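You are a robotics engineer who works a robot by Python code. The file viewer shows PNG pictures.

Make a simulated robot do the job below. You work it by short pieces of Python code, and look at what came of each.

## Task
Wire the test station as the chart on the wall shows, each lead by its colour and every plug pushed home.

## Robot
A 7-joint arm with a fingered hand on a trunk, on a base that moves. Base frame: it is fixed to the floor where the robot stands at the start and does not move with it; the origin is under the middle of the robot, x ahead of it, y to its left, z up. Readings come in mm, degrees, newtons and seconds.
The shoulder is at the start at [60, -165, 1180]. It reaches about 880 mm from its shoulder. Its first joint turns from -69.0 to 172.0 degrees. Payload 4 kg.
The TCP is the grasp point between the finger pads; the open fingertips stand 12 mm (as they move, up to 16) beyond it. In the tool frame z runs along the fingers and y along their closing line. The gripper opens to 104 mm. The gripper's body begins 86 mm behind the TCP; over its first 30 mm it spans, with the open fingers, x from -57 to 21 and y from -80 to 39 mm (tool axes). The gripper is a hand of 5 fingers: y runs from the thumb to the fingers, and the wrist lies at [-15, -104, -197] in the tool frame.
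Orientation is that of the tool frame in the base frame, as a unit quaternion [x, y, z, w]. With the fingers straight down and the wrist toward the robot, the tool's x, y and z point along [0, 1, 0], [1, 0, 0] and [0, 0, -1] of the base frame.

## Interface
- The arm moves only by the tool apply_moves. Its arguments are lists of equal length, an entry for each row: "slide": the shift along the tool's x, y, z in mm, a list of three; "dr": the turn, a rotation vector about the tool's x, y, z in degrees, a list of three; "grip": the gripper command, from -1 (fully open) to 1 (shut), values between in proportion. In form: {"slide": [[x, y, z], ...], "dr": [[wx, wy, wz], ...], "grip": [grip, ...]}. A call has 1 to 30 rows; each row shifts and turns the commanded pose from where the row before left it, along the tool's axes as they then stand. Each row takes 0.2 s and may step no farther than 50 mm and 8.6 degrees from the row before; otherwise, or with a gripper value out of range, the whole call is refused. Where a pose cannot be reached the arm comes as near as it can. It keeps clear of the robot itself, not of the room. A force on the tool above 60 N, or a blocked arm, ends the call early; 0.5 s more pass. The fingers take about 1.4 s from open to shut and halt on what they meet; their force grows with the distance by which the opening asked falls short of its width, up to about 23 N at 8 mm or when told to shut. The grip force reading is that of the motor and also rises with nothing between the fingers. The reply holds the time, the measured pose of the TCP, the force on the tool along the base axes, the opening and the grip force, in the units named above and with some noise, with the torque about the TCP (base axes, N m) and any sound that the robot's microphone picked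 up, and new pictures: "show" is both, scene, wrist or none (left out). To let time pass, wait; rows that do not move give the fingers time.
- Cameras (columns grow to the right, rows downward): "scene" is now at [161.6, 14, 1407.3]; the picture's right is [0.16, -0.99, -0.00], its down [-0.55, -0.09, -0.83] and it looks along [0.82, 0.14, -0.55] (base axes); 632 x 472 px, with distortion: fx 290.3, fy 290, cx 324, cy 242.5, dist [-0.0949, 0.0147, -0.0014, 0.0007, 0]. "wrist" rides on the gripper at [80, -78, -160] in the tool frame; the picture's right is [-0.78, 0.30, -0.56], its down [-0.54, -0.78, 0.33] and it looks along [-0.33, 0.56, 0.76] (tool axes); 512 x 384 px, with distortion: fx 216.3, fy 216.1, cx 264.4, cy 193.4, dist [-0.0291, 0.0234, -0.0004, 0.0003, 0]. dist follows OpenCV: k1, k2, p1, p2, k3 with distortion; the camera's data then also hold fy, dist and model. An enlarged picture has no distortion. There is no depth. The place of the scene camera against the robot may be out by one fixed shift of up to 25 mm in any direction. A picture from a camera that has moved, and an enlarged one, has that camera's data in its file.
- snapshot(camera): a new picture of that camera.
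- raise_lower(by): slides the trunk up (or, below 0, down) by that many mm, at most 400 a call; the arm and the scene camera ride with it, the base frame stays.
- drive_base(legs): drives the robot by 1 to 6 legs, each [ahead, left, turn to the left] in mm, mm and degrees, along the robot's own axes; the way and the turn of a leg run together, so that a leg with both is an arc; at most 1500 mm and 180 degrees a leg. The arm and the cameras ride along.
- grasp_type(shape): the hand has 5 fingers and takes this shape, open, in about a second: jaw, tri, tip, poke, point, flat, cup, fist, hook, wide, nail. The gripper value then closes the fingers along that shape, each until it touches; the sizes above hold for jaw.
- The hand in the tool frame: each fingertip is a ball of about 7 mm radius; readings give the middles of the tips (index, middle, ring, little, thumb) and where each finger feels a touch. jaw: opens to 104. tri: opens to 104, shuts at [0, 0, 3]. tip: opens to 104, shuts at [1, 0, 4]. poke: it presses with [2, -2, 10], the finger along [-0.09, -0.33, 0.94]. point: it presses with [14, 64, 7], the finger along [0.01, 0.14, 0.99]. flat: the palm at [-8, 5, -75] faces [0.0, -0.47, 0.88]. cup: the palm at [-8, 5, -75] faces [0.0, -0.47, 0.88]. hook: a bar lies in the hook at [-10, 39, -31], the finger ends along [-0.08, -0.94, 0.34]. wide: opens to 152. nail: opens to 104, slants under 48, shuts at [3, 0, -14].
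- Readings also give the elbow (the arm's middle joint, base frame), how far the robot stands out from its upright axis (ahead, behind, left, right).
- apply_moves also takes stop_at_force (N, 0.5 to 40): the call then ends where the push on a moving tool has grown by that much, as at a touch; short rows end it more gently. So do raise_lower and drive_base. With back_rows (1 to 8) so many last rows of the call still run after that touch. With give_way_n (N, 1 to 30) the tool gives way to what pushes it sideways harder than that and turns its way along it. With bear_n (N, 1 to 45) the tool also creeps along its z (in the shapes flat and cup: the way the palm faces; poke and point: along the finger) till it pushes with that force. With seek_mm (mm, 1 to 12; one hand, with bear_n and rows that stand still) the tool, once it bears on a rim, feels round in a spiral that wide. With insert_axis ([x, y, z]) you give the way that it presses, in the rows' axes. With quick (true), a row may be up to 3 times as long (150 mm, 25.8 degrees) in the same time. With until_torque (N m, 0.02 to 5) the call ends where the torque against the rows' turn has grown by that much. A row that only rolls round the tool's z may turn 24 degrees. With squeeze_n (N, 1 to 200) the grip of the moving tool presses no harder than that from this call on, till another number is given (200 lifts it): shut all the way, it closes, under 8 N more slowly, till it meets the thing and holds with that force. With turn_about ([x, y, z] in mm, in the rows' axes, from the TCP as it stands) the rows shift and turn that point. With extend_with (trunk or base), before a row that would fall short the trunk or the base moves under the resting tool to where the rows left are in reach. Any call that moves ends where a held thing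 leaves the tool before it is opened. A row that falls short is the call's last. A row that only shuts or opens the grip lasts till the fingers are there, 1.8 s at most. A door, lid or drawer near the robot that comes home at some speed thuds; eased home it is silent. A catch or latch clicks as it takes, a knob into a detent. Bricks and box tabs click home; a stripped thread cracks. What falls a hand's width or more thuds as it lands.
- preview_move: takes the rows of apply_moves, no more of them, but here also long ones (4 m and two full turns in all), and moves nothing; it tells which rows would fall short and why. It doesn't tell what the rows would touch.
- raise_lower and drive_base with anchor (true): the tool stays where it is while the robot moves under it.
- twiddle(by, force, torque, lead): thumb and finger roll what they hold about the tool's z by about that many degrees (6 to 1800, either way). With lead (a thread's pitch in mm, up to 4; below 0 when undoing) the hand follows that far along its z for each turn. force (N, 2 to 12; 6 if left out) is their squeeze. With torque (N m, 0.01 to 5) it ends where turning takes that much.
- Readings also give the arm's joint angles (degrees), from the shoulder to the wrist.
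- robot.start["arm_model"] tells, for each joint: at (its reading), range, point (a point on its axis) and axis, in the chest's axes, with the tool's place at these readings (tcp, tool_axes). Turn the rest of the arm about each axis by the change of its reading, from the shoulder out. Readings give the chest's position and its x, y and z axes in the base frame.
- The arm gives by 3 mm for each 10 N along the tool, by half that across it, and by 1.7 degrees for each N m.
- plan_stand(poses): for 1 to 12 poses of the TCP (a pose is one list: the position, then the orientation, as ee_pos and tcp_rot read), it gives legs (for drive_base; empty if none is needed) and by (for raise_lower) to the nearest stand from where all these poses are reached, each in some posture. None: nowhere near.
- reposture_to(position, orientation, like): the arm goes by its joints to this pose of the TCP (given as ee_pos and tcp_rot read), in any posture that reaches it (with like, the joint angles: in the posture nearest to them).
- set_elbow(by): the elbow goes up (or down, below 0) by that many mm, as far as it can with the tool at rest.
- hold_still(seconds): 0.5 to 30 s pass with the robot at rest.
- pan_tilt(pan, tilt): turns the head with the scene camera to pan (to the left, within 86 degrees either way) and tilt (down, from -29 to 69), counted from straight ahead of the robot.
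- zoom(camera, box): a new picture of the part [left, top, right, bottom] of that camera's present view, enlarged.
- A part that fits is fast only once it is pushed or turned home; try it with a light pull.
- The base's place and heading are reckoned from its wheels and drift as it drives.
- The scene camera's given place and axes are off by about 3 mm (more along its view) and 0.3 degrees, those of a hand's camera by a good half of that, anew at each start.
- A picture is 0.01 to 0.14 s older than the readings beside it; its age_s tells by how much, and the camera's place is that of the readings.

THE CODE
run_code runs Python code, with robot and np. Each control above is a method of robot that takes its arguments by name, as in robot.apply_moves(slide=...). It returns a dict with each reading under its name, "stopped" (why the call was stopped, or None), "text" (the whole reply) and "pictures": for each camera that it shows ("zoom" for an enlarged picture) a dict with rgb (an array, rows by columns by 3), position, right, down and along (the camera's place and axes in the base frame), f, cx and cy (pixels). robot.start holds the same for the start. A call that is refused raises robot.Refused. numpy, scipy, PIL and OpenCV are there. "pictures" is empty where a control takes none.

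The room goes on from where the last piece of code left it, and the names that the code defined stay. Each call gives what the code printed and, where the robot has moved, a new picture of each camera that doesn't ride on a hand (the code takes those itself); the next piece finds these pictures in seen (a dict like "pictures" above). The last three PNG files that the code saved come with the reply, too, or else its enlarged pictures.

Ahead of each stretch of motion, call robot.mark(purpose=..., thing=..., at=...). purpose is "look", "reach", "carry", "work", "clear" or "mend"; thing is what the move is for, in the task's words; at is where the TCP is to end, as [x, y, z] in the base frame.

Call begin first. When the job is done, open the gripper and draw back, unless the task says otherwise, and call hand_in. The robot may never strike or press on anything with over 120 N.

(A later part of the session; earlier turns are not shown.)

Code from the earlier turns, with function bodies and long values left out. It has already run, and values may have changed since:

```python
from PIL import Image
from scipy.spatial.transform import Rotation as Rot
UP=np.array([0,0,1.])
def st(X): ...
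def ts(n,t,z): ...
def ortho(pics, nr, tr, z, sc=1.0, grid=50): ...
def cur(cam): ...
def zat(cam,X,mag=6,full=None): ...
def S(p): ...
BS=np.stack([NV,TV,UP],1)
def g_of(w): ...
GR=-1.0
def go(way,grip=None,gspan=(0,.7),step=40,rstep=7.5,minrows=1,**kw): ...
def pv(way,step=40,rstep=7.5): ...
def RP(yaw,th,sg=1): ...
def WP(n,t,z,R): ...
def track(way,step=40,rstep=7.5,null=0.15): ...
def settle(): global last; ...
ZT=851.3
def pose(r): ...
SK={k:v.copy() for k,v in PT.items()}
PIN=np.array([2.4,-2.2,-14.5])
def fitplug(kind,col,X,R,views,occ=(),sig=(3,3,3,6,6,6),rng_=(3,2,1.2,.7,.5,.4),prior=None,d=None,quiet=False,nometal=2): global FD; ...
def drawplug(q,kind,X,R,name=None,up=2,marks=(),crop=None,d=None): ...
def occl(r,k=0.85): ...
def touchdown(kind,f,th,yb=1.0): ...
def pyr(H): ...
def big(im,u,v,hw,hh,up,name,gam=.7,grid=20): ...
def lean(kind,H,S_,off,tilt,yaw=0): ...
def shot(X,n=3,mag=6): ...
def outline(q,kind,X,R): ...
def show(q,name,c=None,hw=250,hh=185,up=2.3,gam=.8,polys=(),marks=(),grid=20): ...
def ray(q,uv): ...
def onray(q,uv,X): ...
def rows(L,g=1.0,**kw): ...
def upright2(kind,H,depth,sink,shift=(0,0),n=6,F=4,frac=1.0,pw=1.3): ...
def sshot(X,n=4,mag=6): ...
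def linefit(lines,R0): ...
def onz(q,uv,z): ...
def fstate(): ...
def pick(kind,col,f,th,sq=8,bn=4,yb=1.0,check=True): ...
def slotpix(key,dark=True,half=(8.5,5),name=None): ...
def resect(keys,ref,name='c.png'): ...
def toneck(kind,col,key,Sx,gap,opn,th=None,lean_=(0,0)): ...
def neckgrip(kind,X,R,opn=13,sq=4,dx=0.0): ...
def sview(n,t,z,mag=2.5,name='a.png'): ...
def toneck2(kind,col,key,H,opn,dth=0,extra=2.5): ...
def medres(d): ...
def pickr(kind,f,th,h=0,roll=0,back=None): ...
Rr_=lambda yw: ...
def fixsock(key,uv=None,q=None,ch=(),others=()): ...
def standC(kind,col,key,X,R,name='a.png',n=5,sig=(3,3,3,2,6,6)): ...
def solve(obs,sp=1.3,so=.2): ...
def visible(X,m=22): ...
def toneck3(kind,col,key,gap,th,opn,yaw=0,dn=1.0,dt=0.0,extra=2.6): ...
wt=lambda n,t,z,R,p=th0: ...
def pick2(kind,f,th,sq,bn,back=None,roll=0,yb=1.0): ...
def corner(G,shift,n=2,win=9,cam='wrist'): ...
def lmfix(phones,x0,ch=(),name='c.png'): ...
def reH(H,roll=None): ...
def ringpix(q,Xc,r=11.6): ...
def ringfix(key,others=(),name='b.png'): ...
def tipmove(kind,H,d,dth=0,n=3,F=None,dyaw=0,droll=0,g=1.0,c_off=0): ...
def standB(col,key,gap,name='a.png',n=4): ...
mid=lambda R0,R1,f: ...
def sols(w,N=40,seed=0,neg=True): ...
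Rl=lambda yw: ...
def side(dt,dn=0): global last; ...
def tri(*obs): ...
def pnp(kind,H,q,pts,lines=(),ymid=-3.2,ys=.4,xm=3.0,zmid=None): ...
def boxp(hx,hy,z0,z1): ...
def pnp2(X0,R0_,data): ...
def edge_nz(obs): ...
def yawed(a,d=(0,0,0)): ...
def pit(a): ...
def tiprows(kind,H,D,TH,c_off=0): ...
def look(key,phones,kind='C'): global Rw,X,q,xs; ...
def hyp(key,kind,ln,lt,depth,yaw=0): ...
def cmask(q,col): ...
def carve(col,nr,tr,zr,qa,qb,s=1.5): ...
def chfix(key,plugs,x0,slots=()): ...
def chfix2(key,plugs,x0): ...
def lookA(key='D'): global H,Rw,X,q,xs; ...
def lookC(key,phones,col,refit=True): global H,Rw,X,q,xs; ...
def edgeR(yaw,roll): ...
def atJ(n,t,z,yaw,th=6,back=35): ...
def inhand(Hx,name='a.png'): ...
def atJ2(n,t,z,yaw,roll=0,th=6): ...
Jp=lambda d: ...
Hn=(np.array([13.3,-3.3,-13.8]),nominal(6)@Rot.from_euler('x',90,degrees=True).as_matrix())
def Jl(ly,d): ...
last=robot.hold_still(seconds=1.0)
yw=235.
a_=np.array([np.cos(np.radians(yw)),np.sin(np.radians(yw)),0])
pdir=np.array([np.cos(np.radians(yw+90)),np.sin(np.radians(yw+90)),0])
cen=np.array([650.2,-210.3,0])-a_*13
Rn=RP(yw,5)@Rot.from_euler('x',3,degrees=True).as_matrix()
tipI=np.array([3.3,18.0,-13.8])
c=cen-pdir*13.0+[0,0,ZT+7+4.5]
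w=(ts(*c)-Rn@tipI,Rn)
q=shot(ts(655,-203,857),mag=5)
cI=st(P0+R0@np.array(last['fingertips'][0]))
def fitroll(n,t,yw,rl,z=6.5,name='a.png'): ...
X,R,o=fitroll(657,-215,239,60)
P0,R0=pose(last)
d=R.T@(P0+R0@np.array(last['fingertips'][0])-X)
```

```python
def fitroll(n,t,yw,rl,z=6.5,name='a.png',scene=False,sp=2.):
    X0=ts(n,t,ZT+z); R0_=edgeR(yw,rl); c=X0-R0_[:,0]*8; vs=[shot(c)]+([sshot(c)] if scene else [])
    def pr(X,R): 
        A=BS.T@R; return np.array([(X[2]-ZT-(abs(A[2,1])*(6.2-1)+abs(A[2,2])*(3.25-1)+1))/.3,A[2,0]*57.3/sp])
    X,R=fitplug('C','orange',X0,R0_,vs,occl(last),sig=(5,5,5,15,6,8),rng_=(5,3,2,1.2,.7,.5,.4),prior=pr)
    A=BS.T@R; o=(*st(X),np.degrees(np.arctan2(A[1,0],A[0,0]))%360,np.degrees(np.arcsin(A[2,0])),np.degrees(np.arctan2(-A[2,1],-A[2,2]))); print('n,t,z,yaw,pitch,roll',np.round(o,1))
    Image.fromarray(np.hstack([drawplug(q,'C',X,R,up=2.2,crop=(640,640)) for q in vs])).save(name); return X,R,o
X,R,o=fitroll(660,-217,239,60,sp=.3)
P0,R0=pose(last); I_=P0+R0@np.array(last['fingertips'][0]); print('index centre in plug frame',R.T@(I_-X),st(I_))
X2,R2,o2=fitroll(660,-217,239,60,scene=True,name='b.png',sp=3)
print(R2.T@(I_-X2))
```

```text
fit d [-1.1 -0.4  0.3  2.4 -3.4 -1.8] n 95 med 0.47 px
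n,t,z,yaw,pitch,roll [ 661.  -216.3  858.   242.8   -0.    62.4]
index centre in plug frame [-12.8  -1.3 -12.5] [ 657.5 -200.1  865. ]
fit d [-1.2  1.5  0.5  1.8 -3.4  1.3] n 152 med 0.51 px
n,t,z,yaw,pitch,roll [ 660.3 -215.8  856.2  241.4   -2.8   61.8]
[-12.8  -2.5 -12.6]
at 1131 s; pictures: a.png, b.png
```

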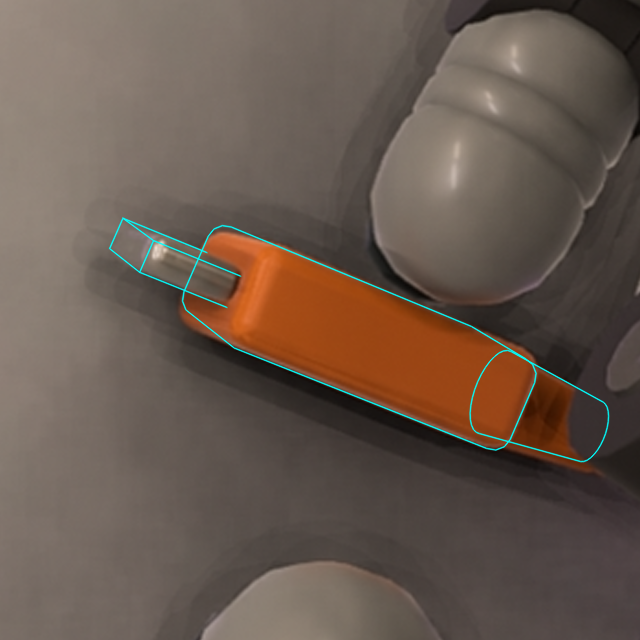

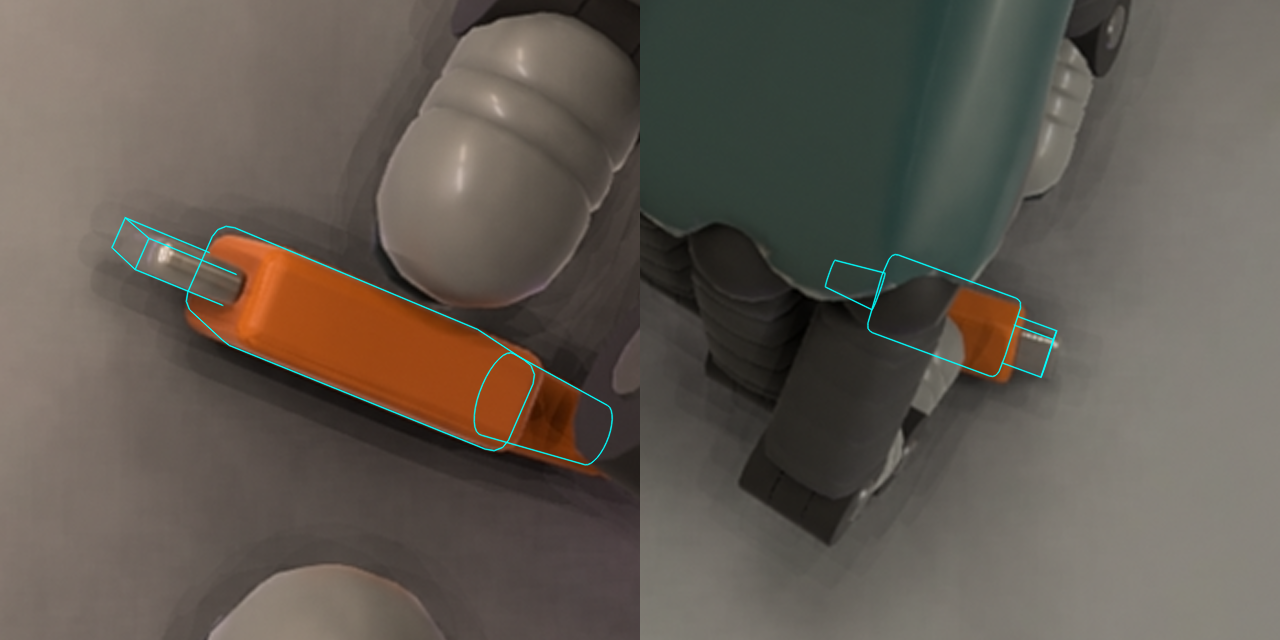

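```python
pd=np.array([np.cos(np.radians(331)),np.sin(np.radians(331)),0])
pts=np.array([(-10.2,14.1),(-6.8,17.2),(-3,18.4),(0,17.9),(3,16.9),(5.8,15.3),(8,13.4),(8.5,12.6)]); dd=np.diff(pts,axis=0)
rows([pd*d[0]+[0,0,d[1]] for d in dd],g=GR,stop_at_force=3); settle(); fstate()
X,R,o=fitroll(664,-219,241,20,z=4.5,scene=True)
P0,R0=pose(last); I_=P0+R0@np.array(last['fingertips'][0]); print('index centre in plug frame',R.T@(I_-X),st(I_))
show(shot(ts(670,-208,856),mag=5),'b.png',grid=0)
```

```text
t 1133.0 tcp [ 689.9 -219.4  851.1] F [-1.3  0.1  0.7] w 20.8 ff 0.1 q [78, 55, -107, 110, 110, -66, -86] stopped None
   | joints allow a turn about the tool's z of: [200.0, -150.0]
['mean force: [-0.21, -0.05, 0.11]'] touch [] tips [3.2, 17.4, -12.9] [3.5, -19.1, -15.0] w 21.1 ff 0.2
fit d [ -0.4  -3.    3.7 -18.1  -0.9  -2.9] n 161 med 0.49 px
n,t,z,yaw,pitch,roll [ 667.8 -220.7  853.4  244.    -0.3    1.9]
index centre in plug frame [-11.5  -1.4  -9.6] [ 673.8 -210.8  863.1]
at 1134 s; pictures: scene, a.png, b.png
```

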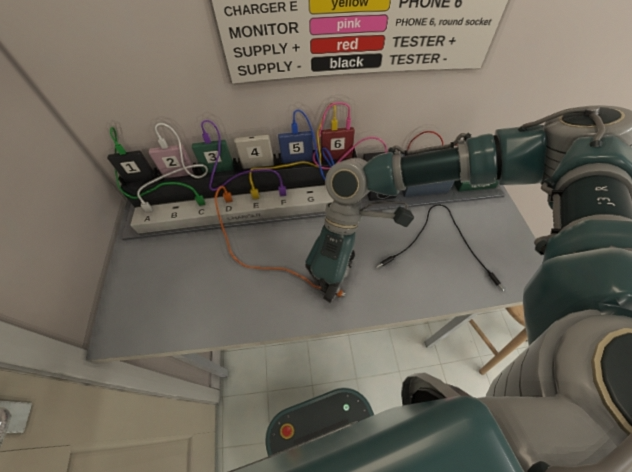

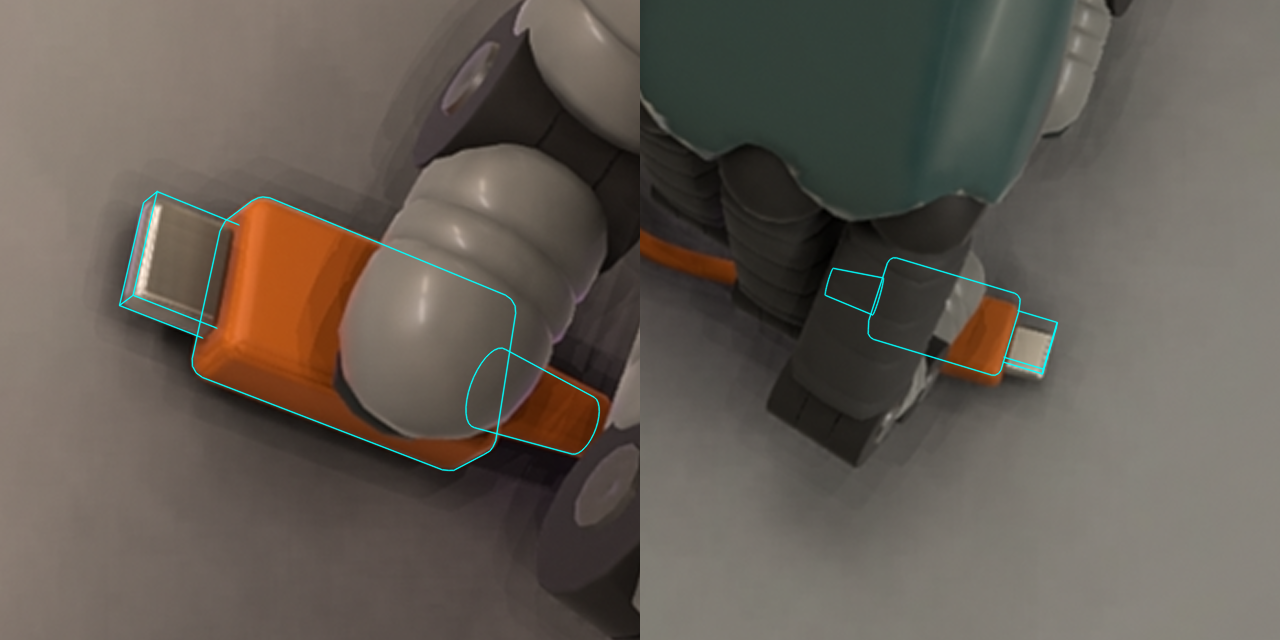

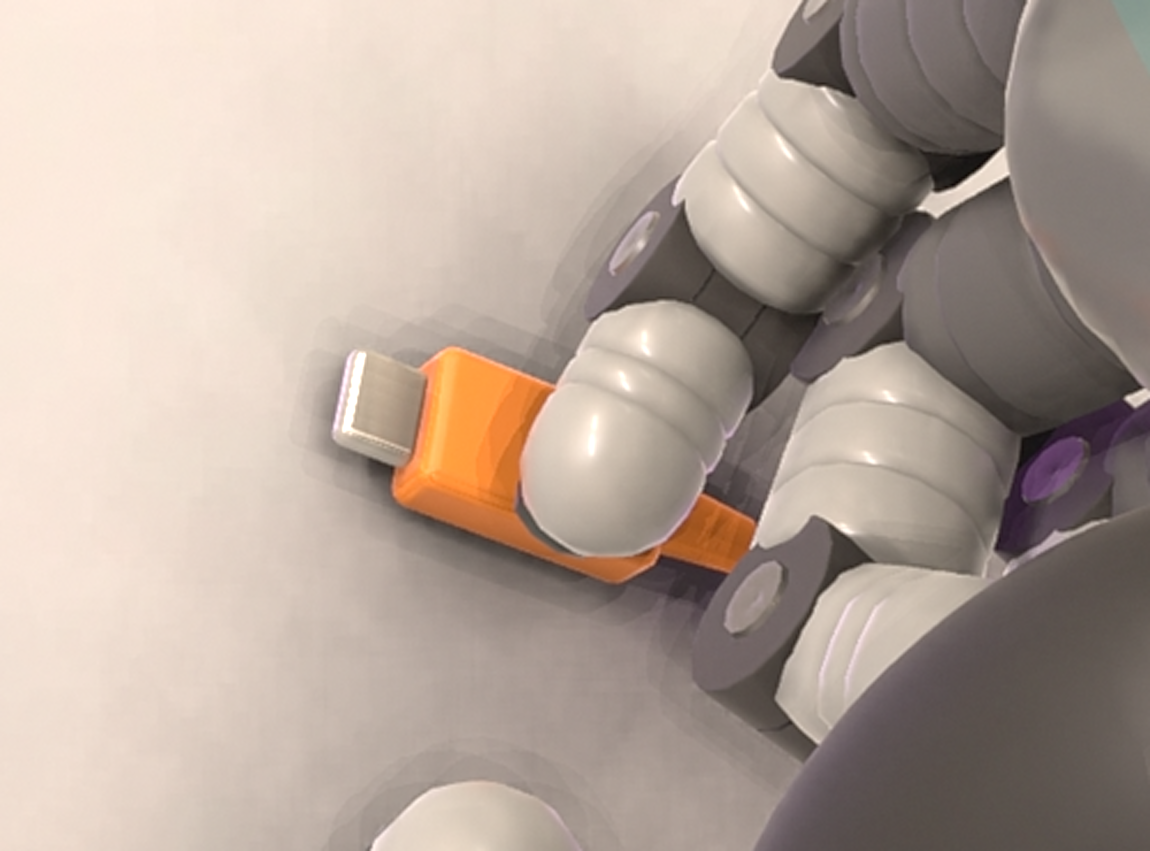

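```python
f=(667.3,-221.0,244.0); wh=pickr('C',f,5,14,0,14.5); P0,R0=pose(last)
robot.mark(purpose='reach',thing='orange lead, small plug',at=wh[0].tolist())
go([(P0+UP*5,R0),wh],step=8); settle()
X,R,o=fitroll(667.3,-221,244,3,z=3.4,scene=False)
show(shot(ts(672,-210,856),mag=5),'b.png',grid=0)
show(sshot(ts(760,-120,870),mag=2.2),'c.png',grid=0)
```

```text
t 1134.8 tcp [ 671.6 -204.9  859.5] F [-0.1 -0.2  0.7] w 21.1 ff 0.0 q [77, 52, -106, 111, 112, -70, -91] stopped None
   | joints allow a turn about the tool's z of: [170.0, -150.0]
   rows 4 err [-0.6  1.1  1.6] [ 0.4 -0.1  0.2]
fit d [ 0.3  3.2 -0.6 -9.3 -0.1  6.9] n 20 med 0.64 px
n,t,z,yaw,pitch,roll [ 664.3 -219.8  855.1  237.1    0.1   -6.3]
at 1135 s; pictures: scene, a.png, b.png, c.png
```

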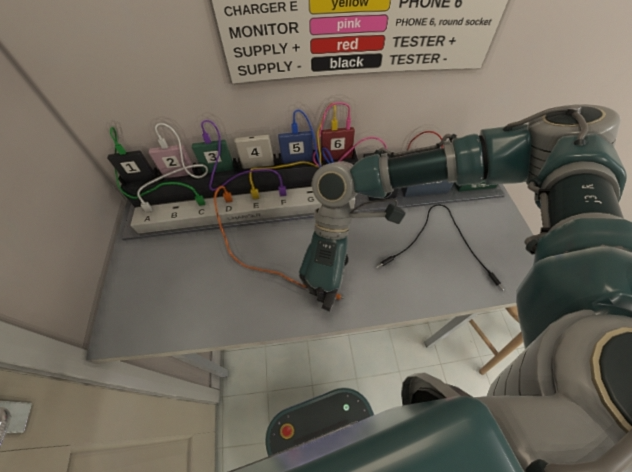

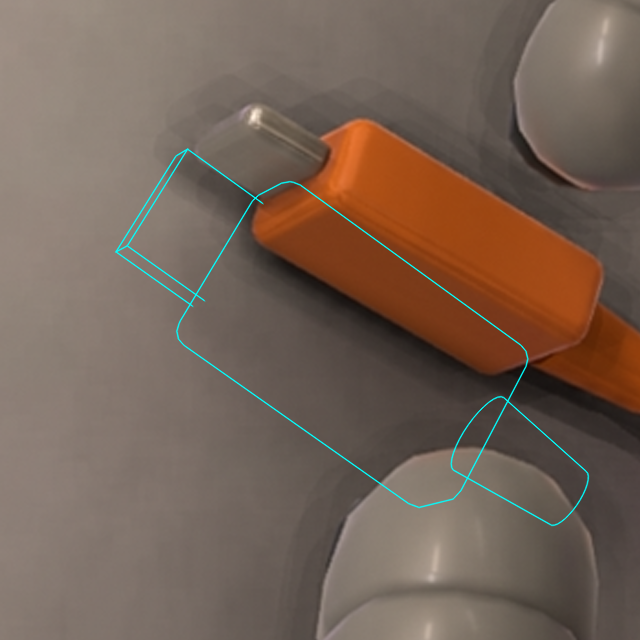

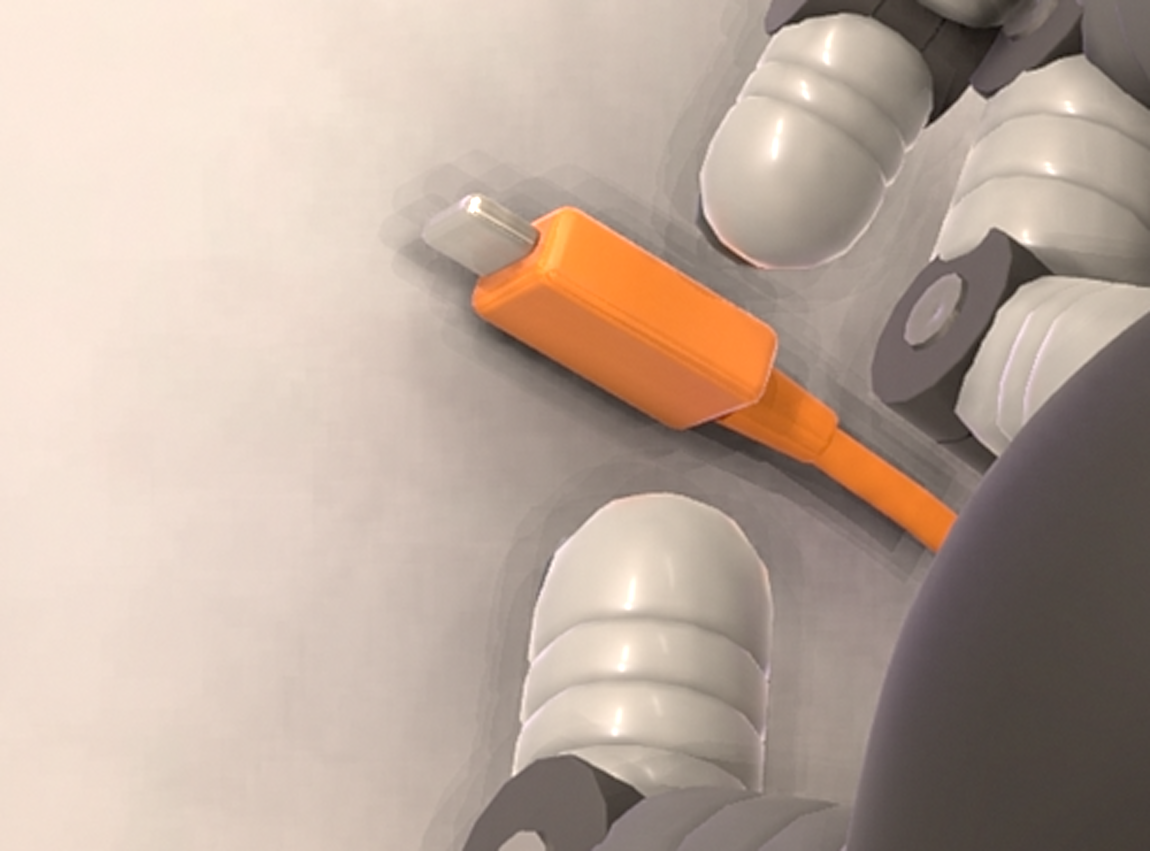

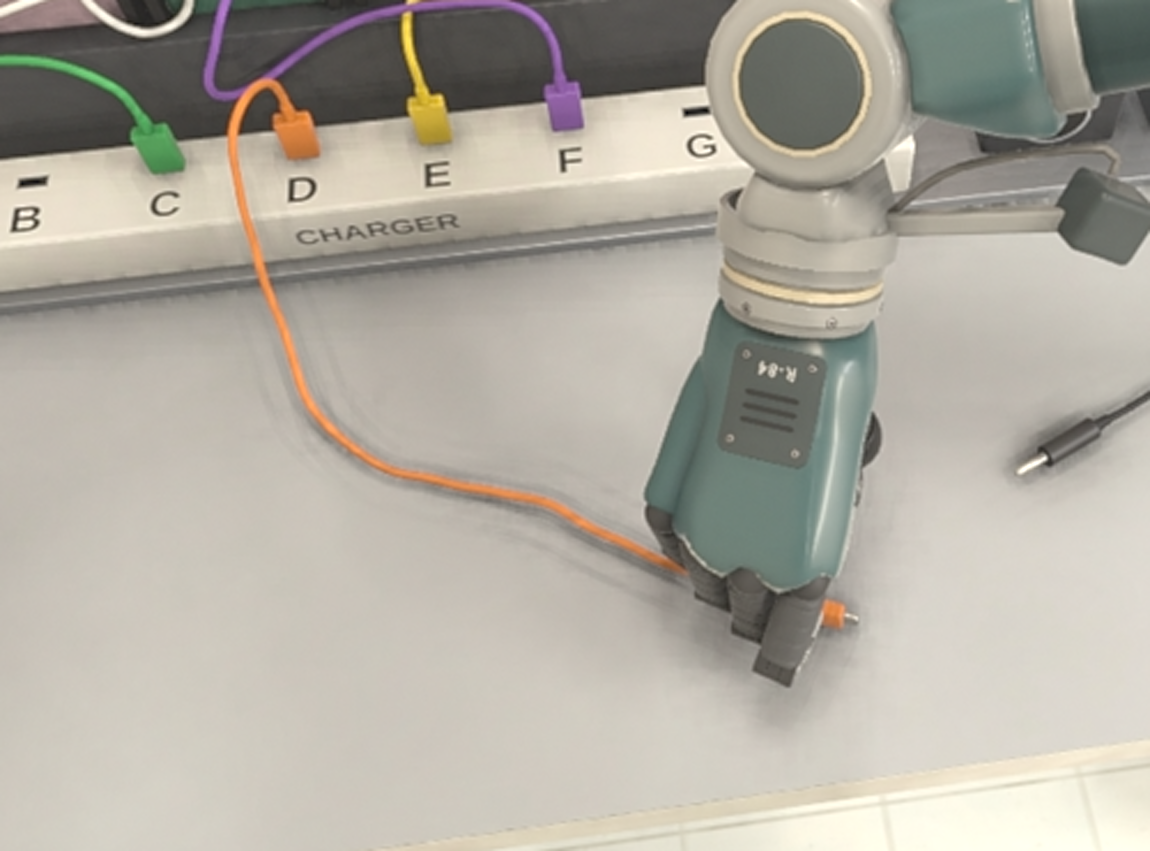

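```python
X,R,o=fitroll(660,-217,240,88,z=6.2,scene=False)
f=(o[0],o[1],o[3]); He=Hn; Jt=He[0]-He[1][:,0]*46.3
way=[pickr('C',f,6,5,0,11.5),atJ2(*Jl(228,330),895,242,4),atJ2(*Jl(242,345),908,247,10),atJ2(*Jl(250,366),908,250,14)]
for w in way: print(st(w[0]),'cam',st(w[0]+w[1]@[80,-78,-160]),'wrist',st(w[0]+w[1]@[-15,-104,-197]))
track(way,step=35); pv(way)
print({k:st(v).round(0).tolist() for k,v in SK.items()})
show(sshot(ts(930,-330,950),mag=3),'b.png',grid=0)
```

```text
fit d [-1.2 -0.1 -1.7  5.  -4.1 -2.9] n 114 med 0.45 px
n,t,z,yaw,pitch,roll [ 659.1 -215.1  857.6  244.     2.9   92.9]
[ 662.6 -203.   848.9] cam [ 705.2 -293.6 1016.4] wrist [ 771.6 -216.6 1043.3]
[ 673.  -270.7  879.7] cam [ 701.9 -357.2 1052.2] wrist [ 769.3 -281.7 1080.8]
[ 736.  -332.1  892.5] cam [ 755.4 -408.6 1071. ] wrist [ 813.1 -326.3 1102. ]
[ 775.4 -372.5  892.5] cam [ 787.  -443.6 1073.9] wrist [ 838.2 -357.6 1106.3]
0 [ 672. -205.  859.] [  73.   52. -101.  110.  110.  -73.  -91.] e0 0 wr [ 779. -223. 1055.] el [ 680. -507. 1164.]
3 [ 679. -281.  883.] [ 70.  65. -93. 116. 105. -81. -92.] e0 0 wr [ 773. -289. 1086.] el [ 629. -562. 1174.]
6 [ 763. -359.  893.] [  71.   68.  -89.  105.  100.  -89. -109.] e0 0 wr [ 831. -347. 1105.] el [ 617. -573. 1185.]
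7 [ 775. -373.  893.] [  71.   68.  -88.  103.   99.  -90. -112.] e0 0 wr [ 839. -358. 1107.] el [ 616. -574. 1186.]
7 rows: every row is in reach
fingertips at the last pose, as now bent (base frame): [[829.0, -141.0, 901.0], [843.0, -127.0, 938.0], [846.0, -109.0, 945.0], [846.0, -98.0, 951.0], [864.0, -143.0, 912.0]]
{'A': [912.0, 192.0, 894.0], 'B': [913.0, 128.0, 894.0], 'C': [907.0, 69.0, 894.0], 'D': [912.0, 3.0, 894.0], 'E': [908.0, -57.0, 895.0], 'F': [908.0, -121.0, 896.0], 'G': [908.0, -183.0, 894.0], 'H': [908.0, -246.0, 894.0], 'M': [934.0, -361.0, 925.0], 'P1': [969.0, 205.0, 1015.0], 'P2': [972.0, 110.0, 1015.0], 'P3': [969.0, 20.0, 1016.0], 'P4': [974.0, -74.0, 1016.0], 'P5': [970.0, -164.0, 1015.0], 'P6': [971.0, -247.0, 1015.0], 'P6r': [970.0, -277.0, 1016.0], 'S+': [943.0, -505.0, 920.0], 'S-': [944.0, -455.0, 921.0], 'T+': [943.0, -594.0, 890.0], 'T-': [943.0, -645.0, 891.0], 'bkt': [618.0, -557.0, 857.0], 'h1': [616.0, -624.0, 905.0], 'h2': [615.0, -635.0, 906.0], 't1': [718.0, -179.0, 876.0], 'yat': [616.0, -628.0, 857.0], 'yct': [623.0, -581.0, 854.0], 'yct2': [623.0, -575.0, 854.0]}
at 1135 s; pictures: scene, a.png, b.png
```

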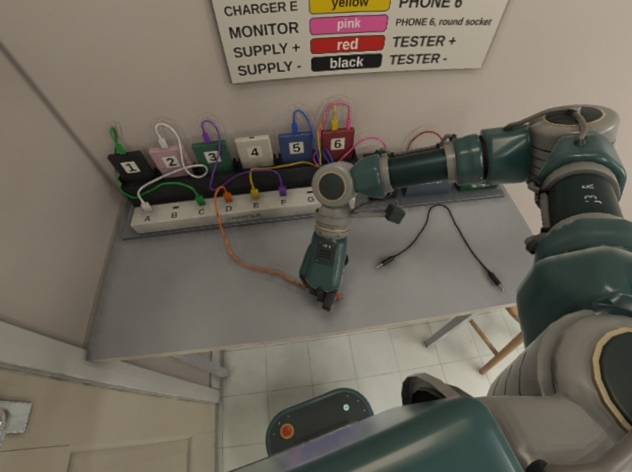

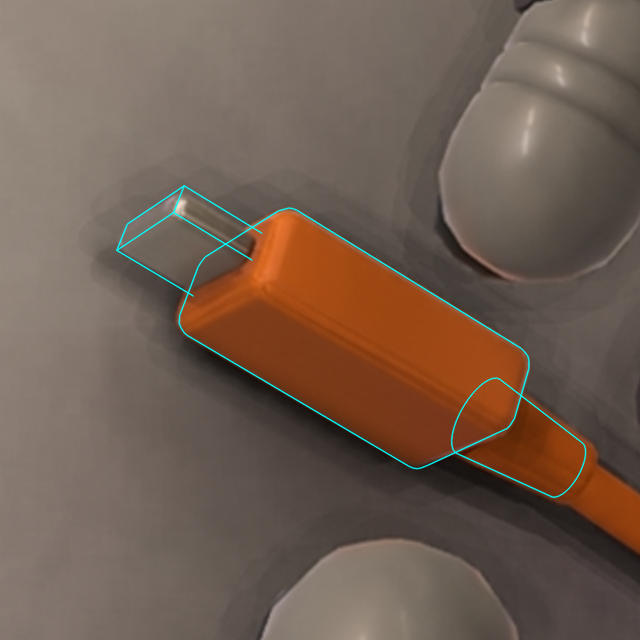

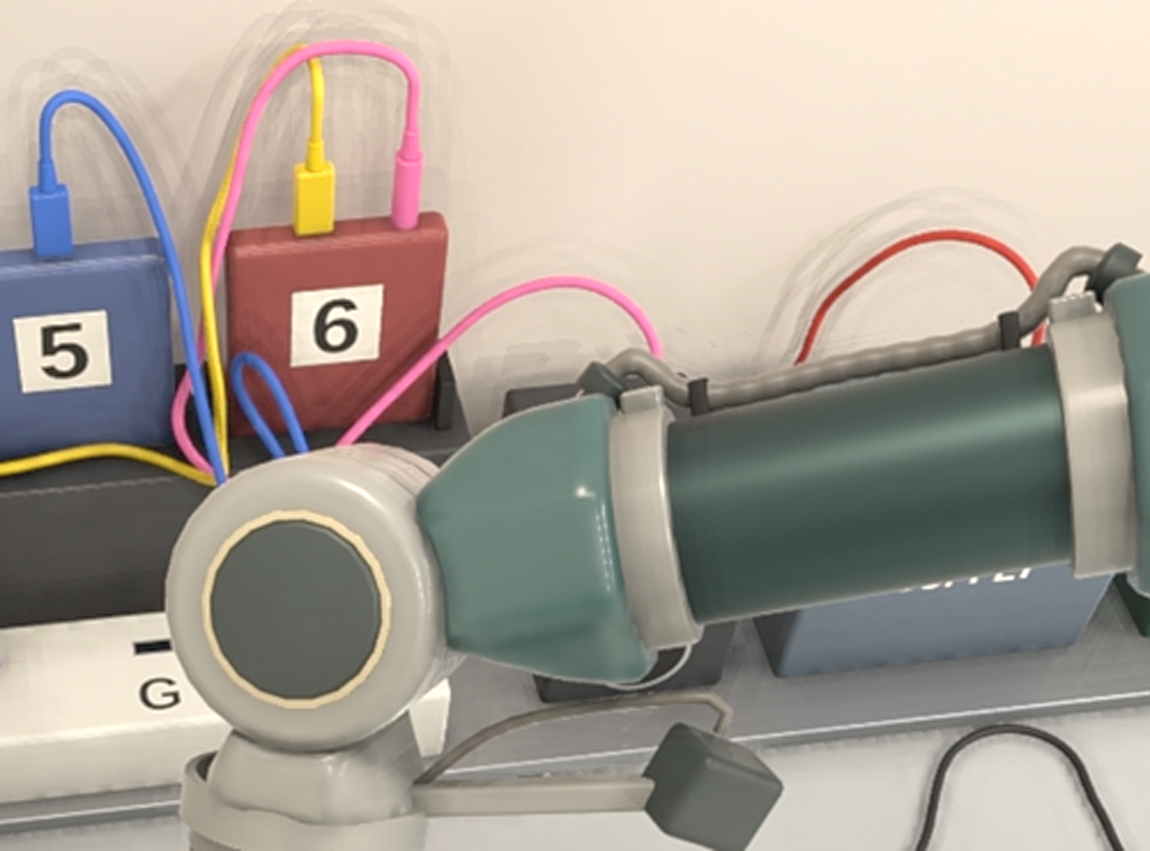

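```python
robot.mark(purpose='mend',thing='orange lead, small plug (stands on edge)',at=way[0][0].tolist())
ok=pick2('C',f,6,7.5,2.3,back=11.5,yb=0)
P0,R0=pose(last)
way=[(P0+UP*16,R0)]+way[1:]
robot.mark(purpose='mend',thing='orange lead: turn its arch to the right',at=way[-1][0].tolist())
go(way,step=28); last=robot.hold_still(seconds=1.0); fstate()
show(sshot(ts(870,-90,925),mag=2.5),'b.png',grid=0)
```

```text
t 1136.0 tcp [ 661.8 -202.3  848.6] F [ 0.4  0.2 -0.9] w 21.1 ff 0.1 q [76, 50, -107, 110, 111, -70, -90] stopped None
   | joints allow a turn about the tool's z of: [170.0, -150.0]
   rows 2 err [-0.8  0.7 -0.3] [-0.2  0.2  0.1]
t 1137.7 tcp [ 663.7 -202.4  842.5] F [0.7 0.3 0.5] w 21.2 ff 0.0 q [76, 50, -108, 110, 111, -69, -90] stopped stopped in row 6: the force on the tool changed by as much as was asked; the commanded pose now lies on the row's line, as far along as the tool got
   | joints allow a turn about the tool's z of: [170.0, -150.0]
   | stopped in row 6: the force on the tool changed by as much as was asked; the commanded pose now lies on the row's line, as far along as the tool got
touch after descent None pin [ 665.4 -204.1  857.1]
t 1140.0 tcp [ 661.7 -201.8  843.5] F [0.5 0.1 3.5] w 3.8 ff 7.9 q [76, 50, -108, 110, 111, -69, -91] stopped None
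   | mean force: [-0.14, 0.27, 2.95]
   | touch: [[1.9, 3.4, -9.9], -, -, -, [2.2, -6.8, -13.1]]
   | joints allow a turn about the tool's z of: [170.0, -150.0]
['mean force: [-0.14, 0.27, 2.95]'] touch [[1.9, 3.4, -9.9], [2.2, -6.8, -13.1]] tips [3.5, 6.0, -14.1] [2.5, -12.0, -16.2] w 3.8 ff 7.9
t 1142.5 tcp [ 776.2 -372.9  891.7] F [ 0.3  0.7 -0.2] w 3.1 ff 7.3 q [86, 68, -107, 103, 103, -84, -112] stopped None
   | touch: [[2.2, 1.5, -12.9], -, -, -, [2.7, -5.2, -14.9]]
   | joints allow a turn about the tool's z of: [100.0, -110.0]
   rows 10 err [ 0.7 -0.4 -0.9] [-0.2 -0.2 -0.4]
['mean force: [-0.08, 0.08, 0.22]'] touch [[2.7, 1.3, -12.5], [3.0, -5.7, -15.3]] tips [3.5, 6.0, -14.1] [3.1, -11.4, -16.4] w 3.1 ff 7.5
at 1143 s; pictures: scene, b.png
```

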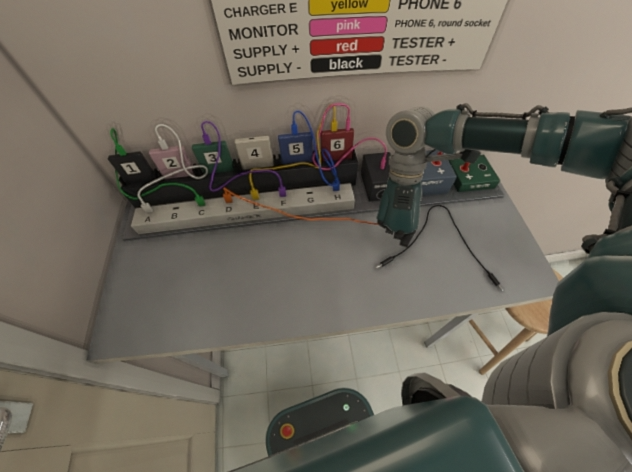

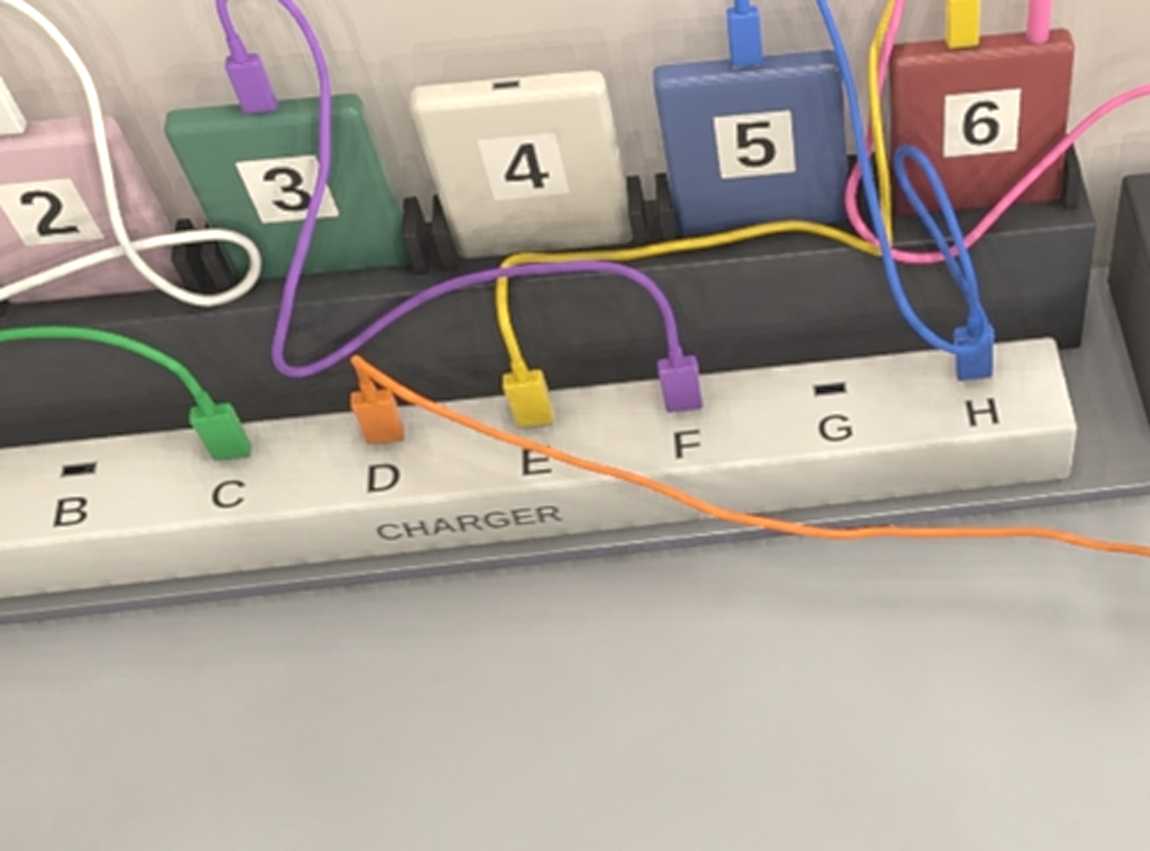

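```python
u=np.array([np.cos(np.radians(250)),np.sin(np.radians(250)),0])
rows([u*4.5]*2+[u*2.2]*4,stop_at_force=1.6); last=robot.hold_still(seconds=1.5); fstate()
P0,R0=pose(last); J=st(P0+R0@Jt); print('J',J,np.hypot(J[0]-912,J[1]-4))
show(sshot(ts(890,-40,930),mag=4),'b.png',grid=0)
```

```text
t 1145.0 tcp [ 768.9 -390.   892.3] F [-1.3  1.2 -0.1] w 3.1 ff 7.5 q [86, 70, -106, 104, 102, -85, -114] stopped None
   | touch: [[3.6, 1.3, -12.6], -, -, -, [2.6, -4.6, -15.6]]
   | joints allow a turn about the tool's z of: [100.0, -110.0]
['mean force: [0.22, 0.57, -0.12]'] touch [[3.4, 0.6, -13.9], [3.1, -4.9, -15.2]] tips [3.5, 6.0, -14.1] [3.1, -11.4, -16.4] w 3.1 ff 7.1
J [ 780.7 -357.2  907.7] 384.37524439235426
at 1147 s; pictures: scene, b.png
```

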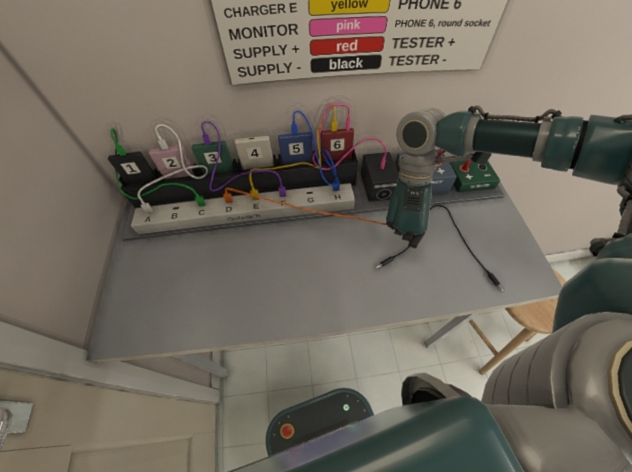

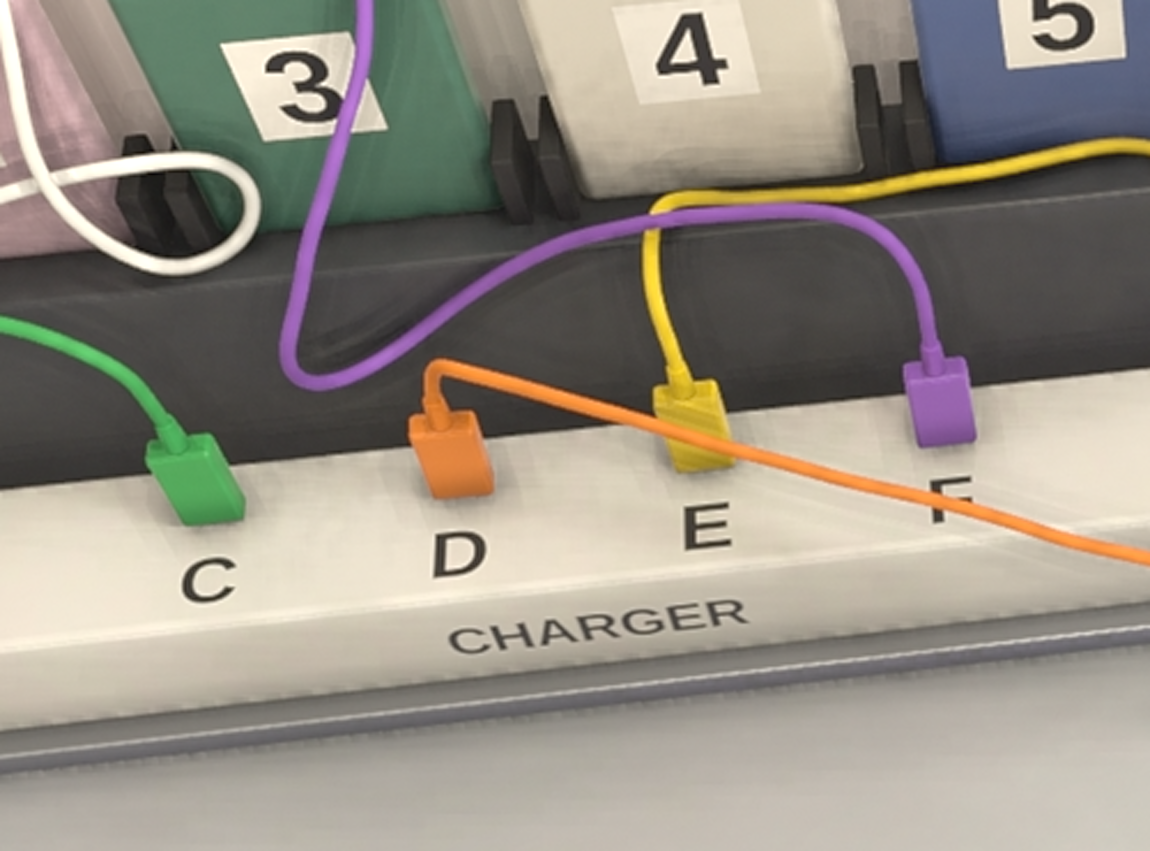

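```python
Rr=RP(226,5)@Rot.from_euler('x',-20,degrees=True).as_matrix(); w=WP(652,-222,ZT+7.3+9,Rr)
w1=atJ2(*Jl(243,345),905,244,6); w2=atJ2(*Jl(229,322),888,233,-10)
pv([w1,w2,w])
robot.mark(purpose='mend',thing='orange lead, small plug: lay it flat',at=w[0].tolist())
go([w1,w2,w],step=28)
rows([(0,0,-1.6)]*7,stop_at_force=2.0); fstate(); P0,R0=pose(last); print('pin',st(P0+R0@PIN))
y=BS.T@R0[:,1]; y[2]=0
rows([(0,0,3),-y*3+[0,0,6],-y*2+[0,0,7]],g=g_of(21)); settle()
q=shot(ts(652,-222,855),mag=3); show(q,'a.png',grid=0)
show(sshot(ts(770,-130,870),mag=2.2),'b.png',grid=0)
```

```text
7 rows: every row is in reach
fingertips at the last pose, as now bent (base frame): [[682.0, -29.0, 869.0], [709.0, -26.0, 908.0], [722.0, -13.0, 912.0], [729.0, -3.0, 915.0], [697.0, -36.0, 865.0]]
t 1148.5 tcp [ 647.1 -216.5  854.2] F [-0.   0.3 -0.9] w 2.2 ff 7.6 q [69, 62, -105, 106, 134, -64, -103] stopped None
   | touch: [[3.2, 1.3, -12.9], -, -, -, [3.7, -6.6, -14.1]]
   | joints allow a turn about the tool's z of: [60.0, -120.0]
   rows 8 err [-0.8 -0.3 -0.4] [-0.   0.2 -0. ]
t 1149.9 tcp [ 647.9 -216.3  851. ] F [ 0.2 -0.2  0.9] w 1.9 ff 7.7 q [69, 61, -105, 105, 134, -64, -103] stopped stopped in row 4: the force on the tool changed by as much as was asked; the commanded pose now lies on the row's line, as far along as the tool got
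   | touch: [[3.4, 0.8, -12.8], -, -, -, [2.8, -5.9, -13.8]]
   | joints allow a turn about the tool's z of: [60.0, -120.0]
   | stopped in row 4: the force on the tool changed by as much as was asked; the commanded pose now lies on the row's line, as far along as the tool got
[] touch [[3.4, 0.8, -12.8], [2.8, -5.9, -13.8]] tips [3.5, 6.0, -14.1] [2.8, -11.1, -15.1] w 1.9 ff 7.7
pin [ 652.1 -222.   864. ]
t 1151.0 tcp [ 651.3 -220.2  866.3] F [ 0.2  0.1 -0.1] w 20.7 ff 0.0 q [70, 63, -104, 106, 134, -66, -102] stopped None
   | joints allow a turn about the tool's z of: [60.0, -120.0]
at 1151 s; pictures: scene, a.png, b.png
```

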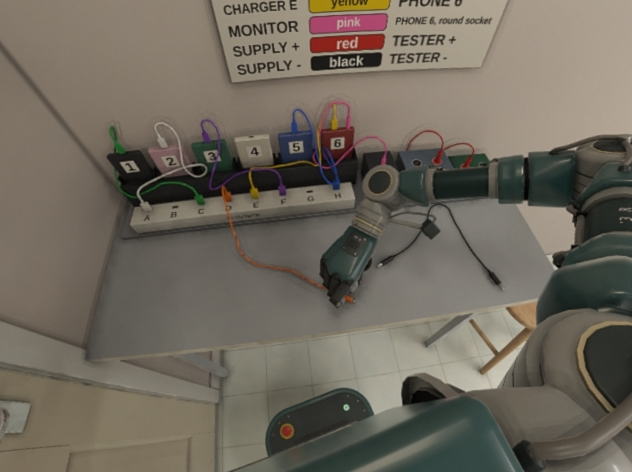

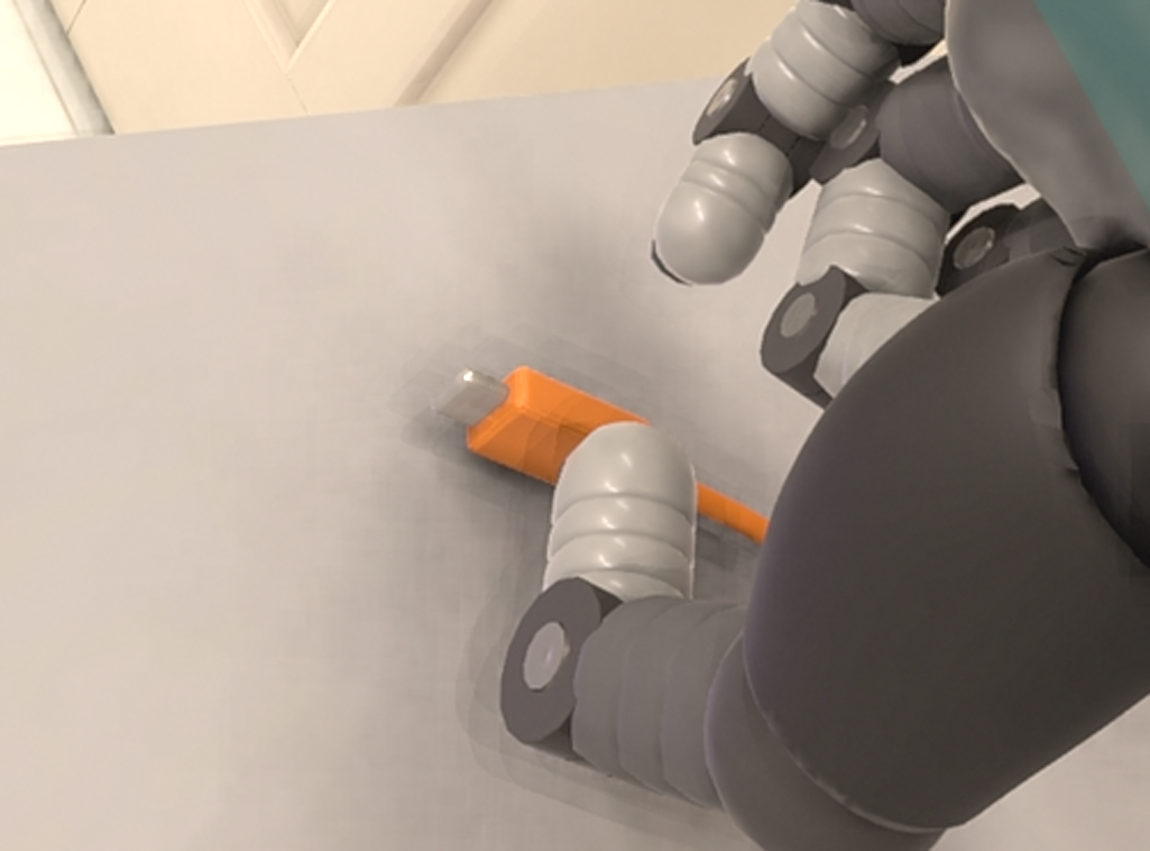

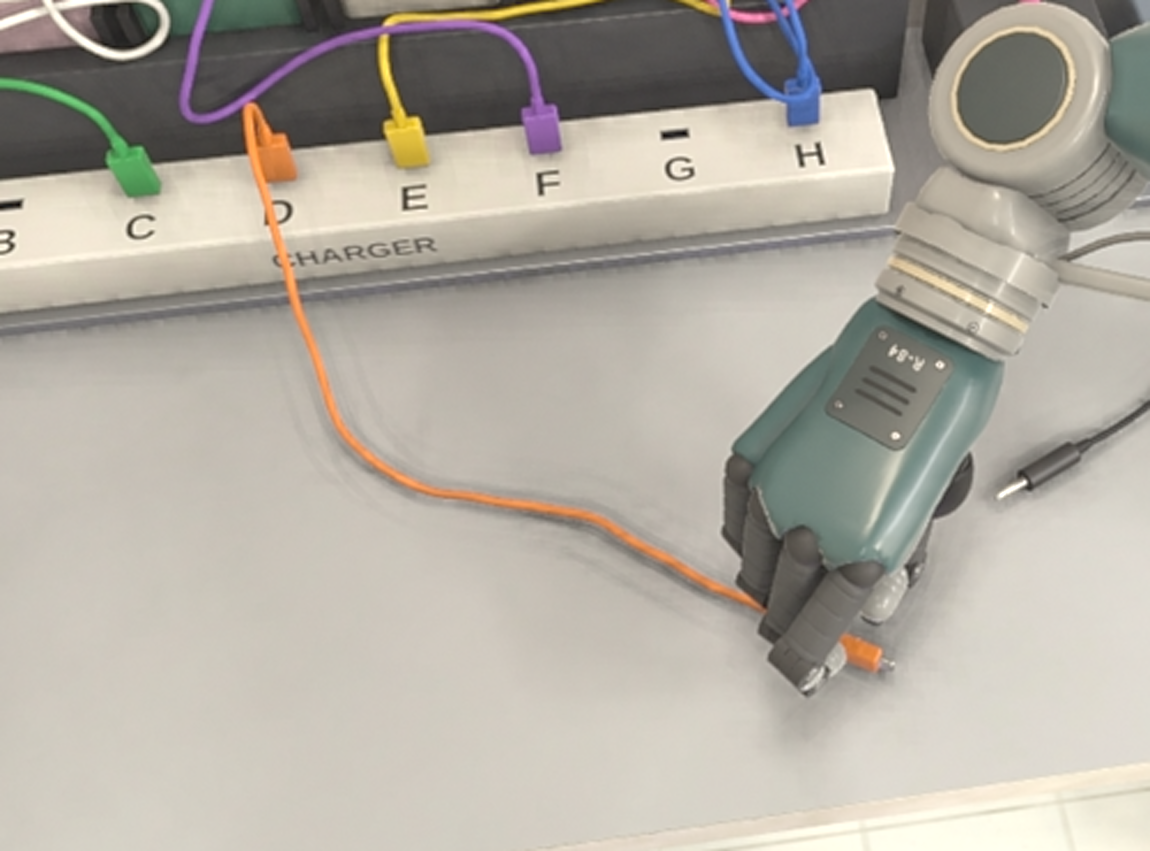

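```python
X,R,o=fitroll(645,-236,232,80,z=6.4,scene=True)
fs=cur('scene'); Image.fromarray(ortho([S(fs),S(zat('scene',ts(690,-170,855),3.5,fs)),S(zat('scene',ts(760,-50,855),3.5,fs)),S(zat('scene',ts(830,0,855),3.5,fs))],(600,900),(-280,60),853,3,grid=20)).save('b.png')
```

```text
fit d [-1.3 -0.   1.7 11.  -3.6 -6. ] n 144 med 0.59 px
n,t,z,yaw,pitch,roll [ 647.1 -236.   857.4  236.1    5.7   90.9]
at 1151 s; pictures: a.png, b.png
```

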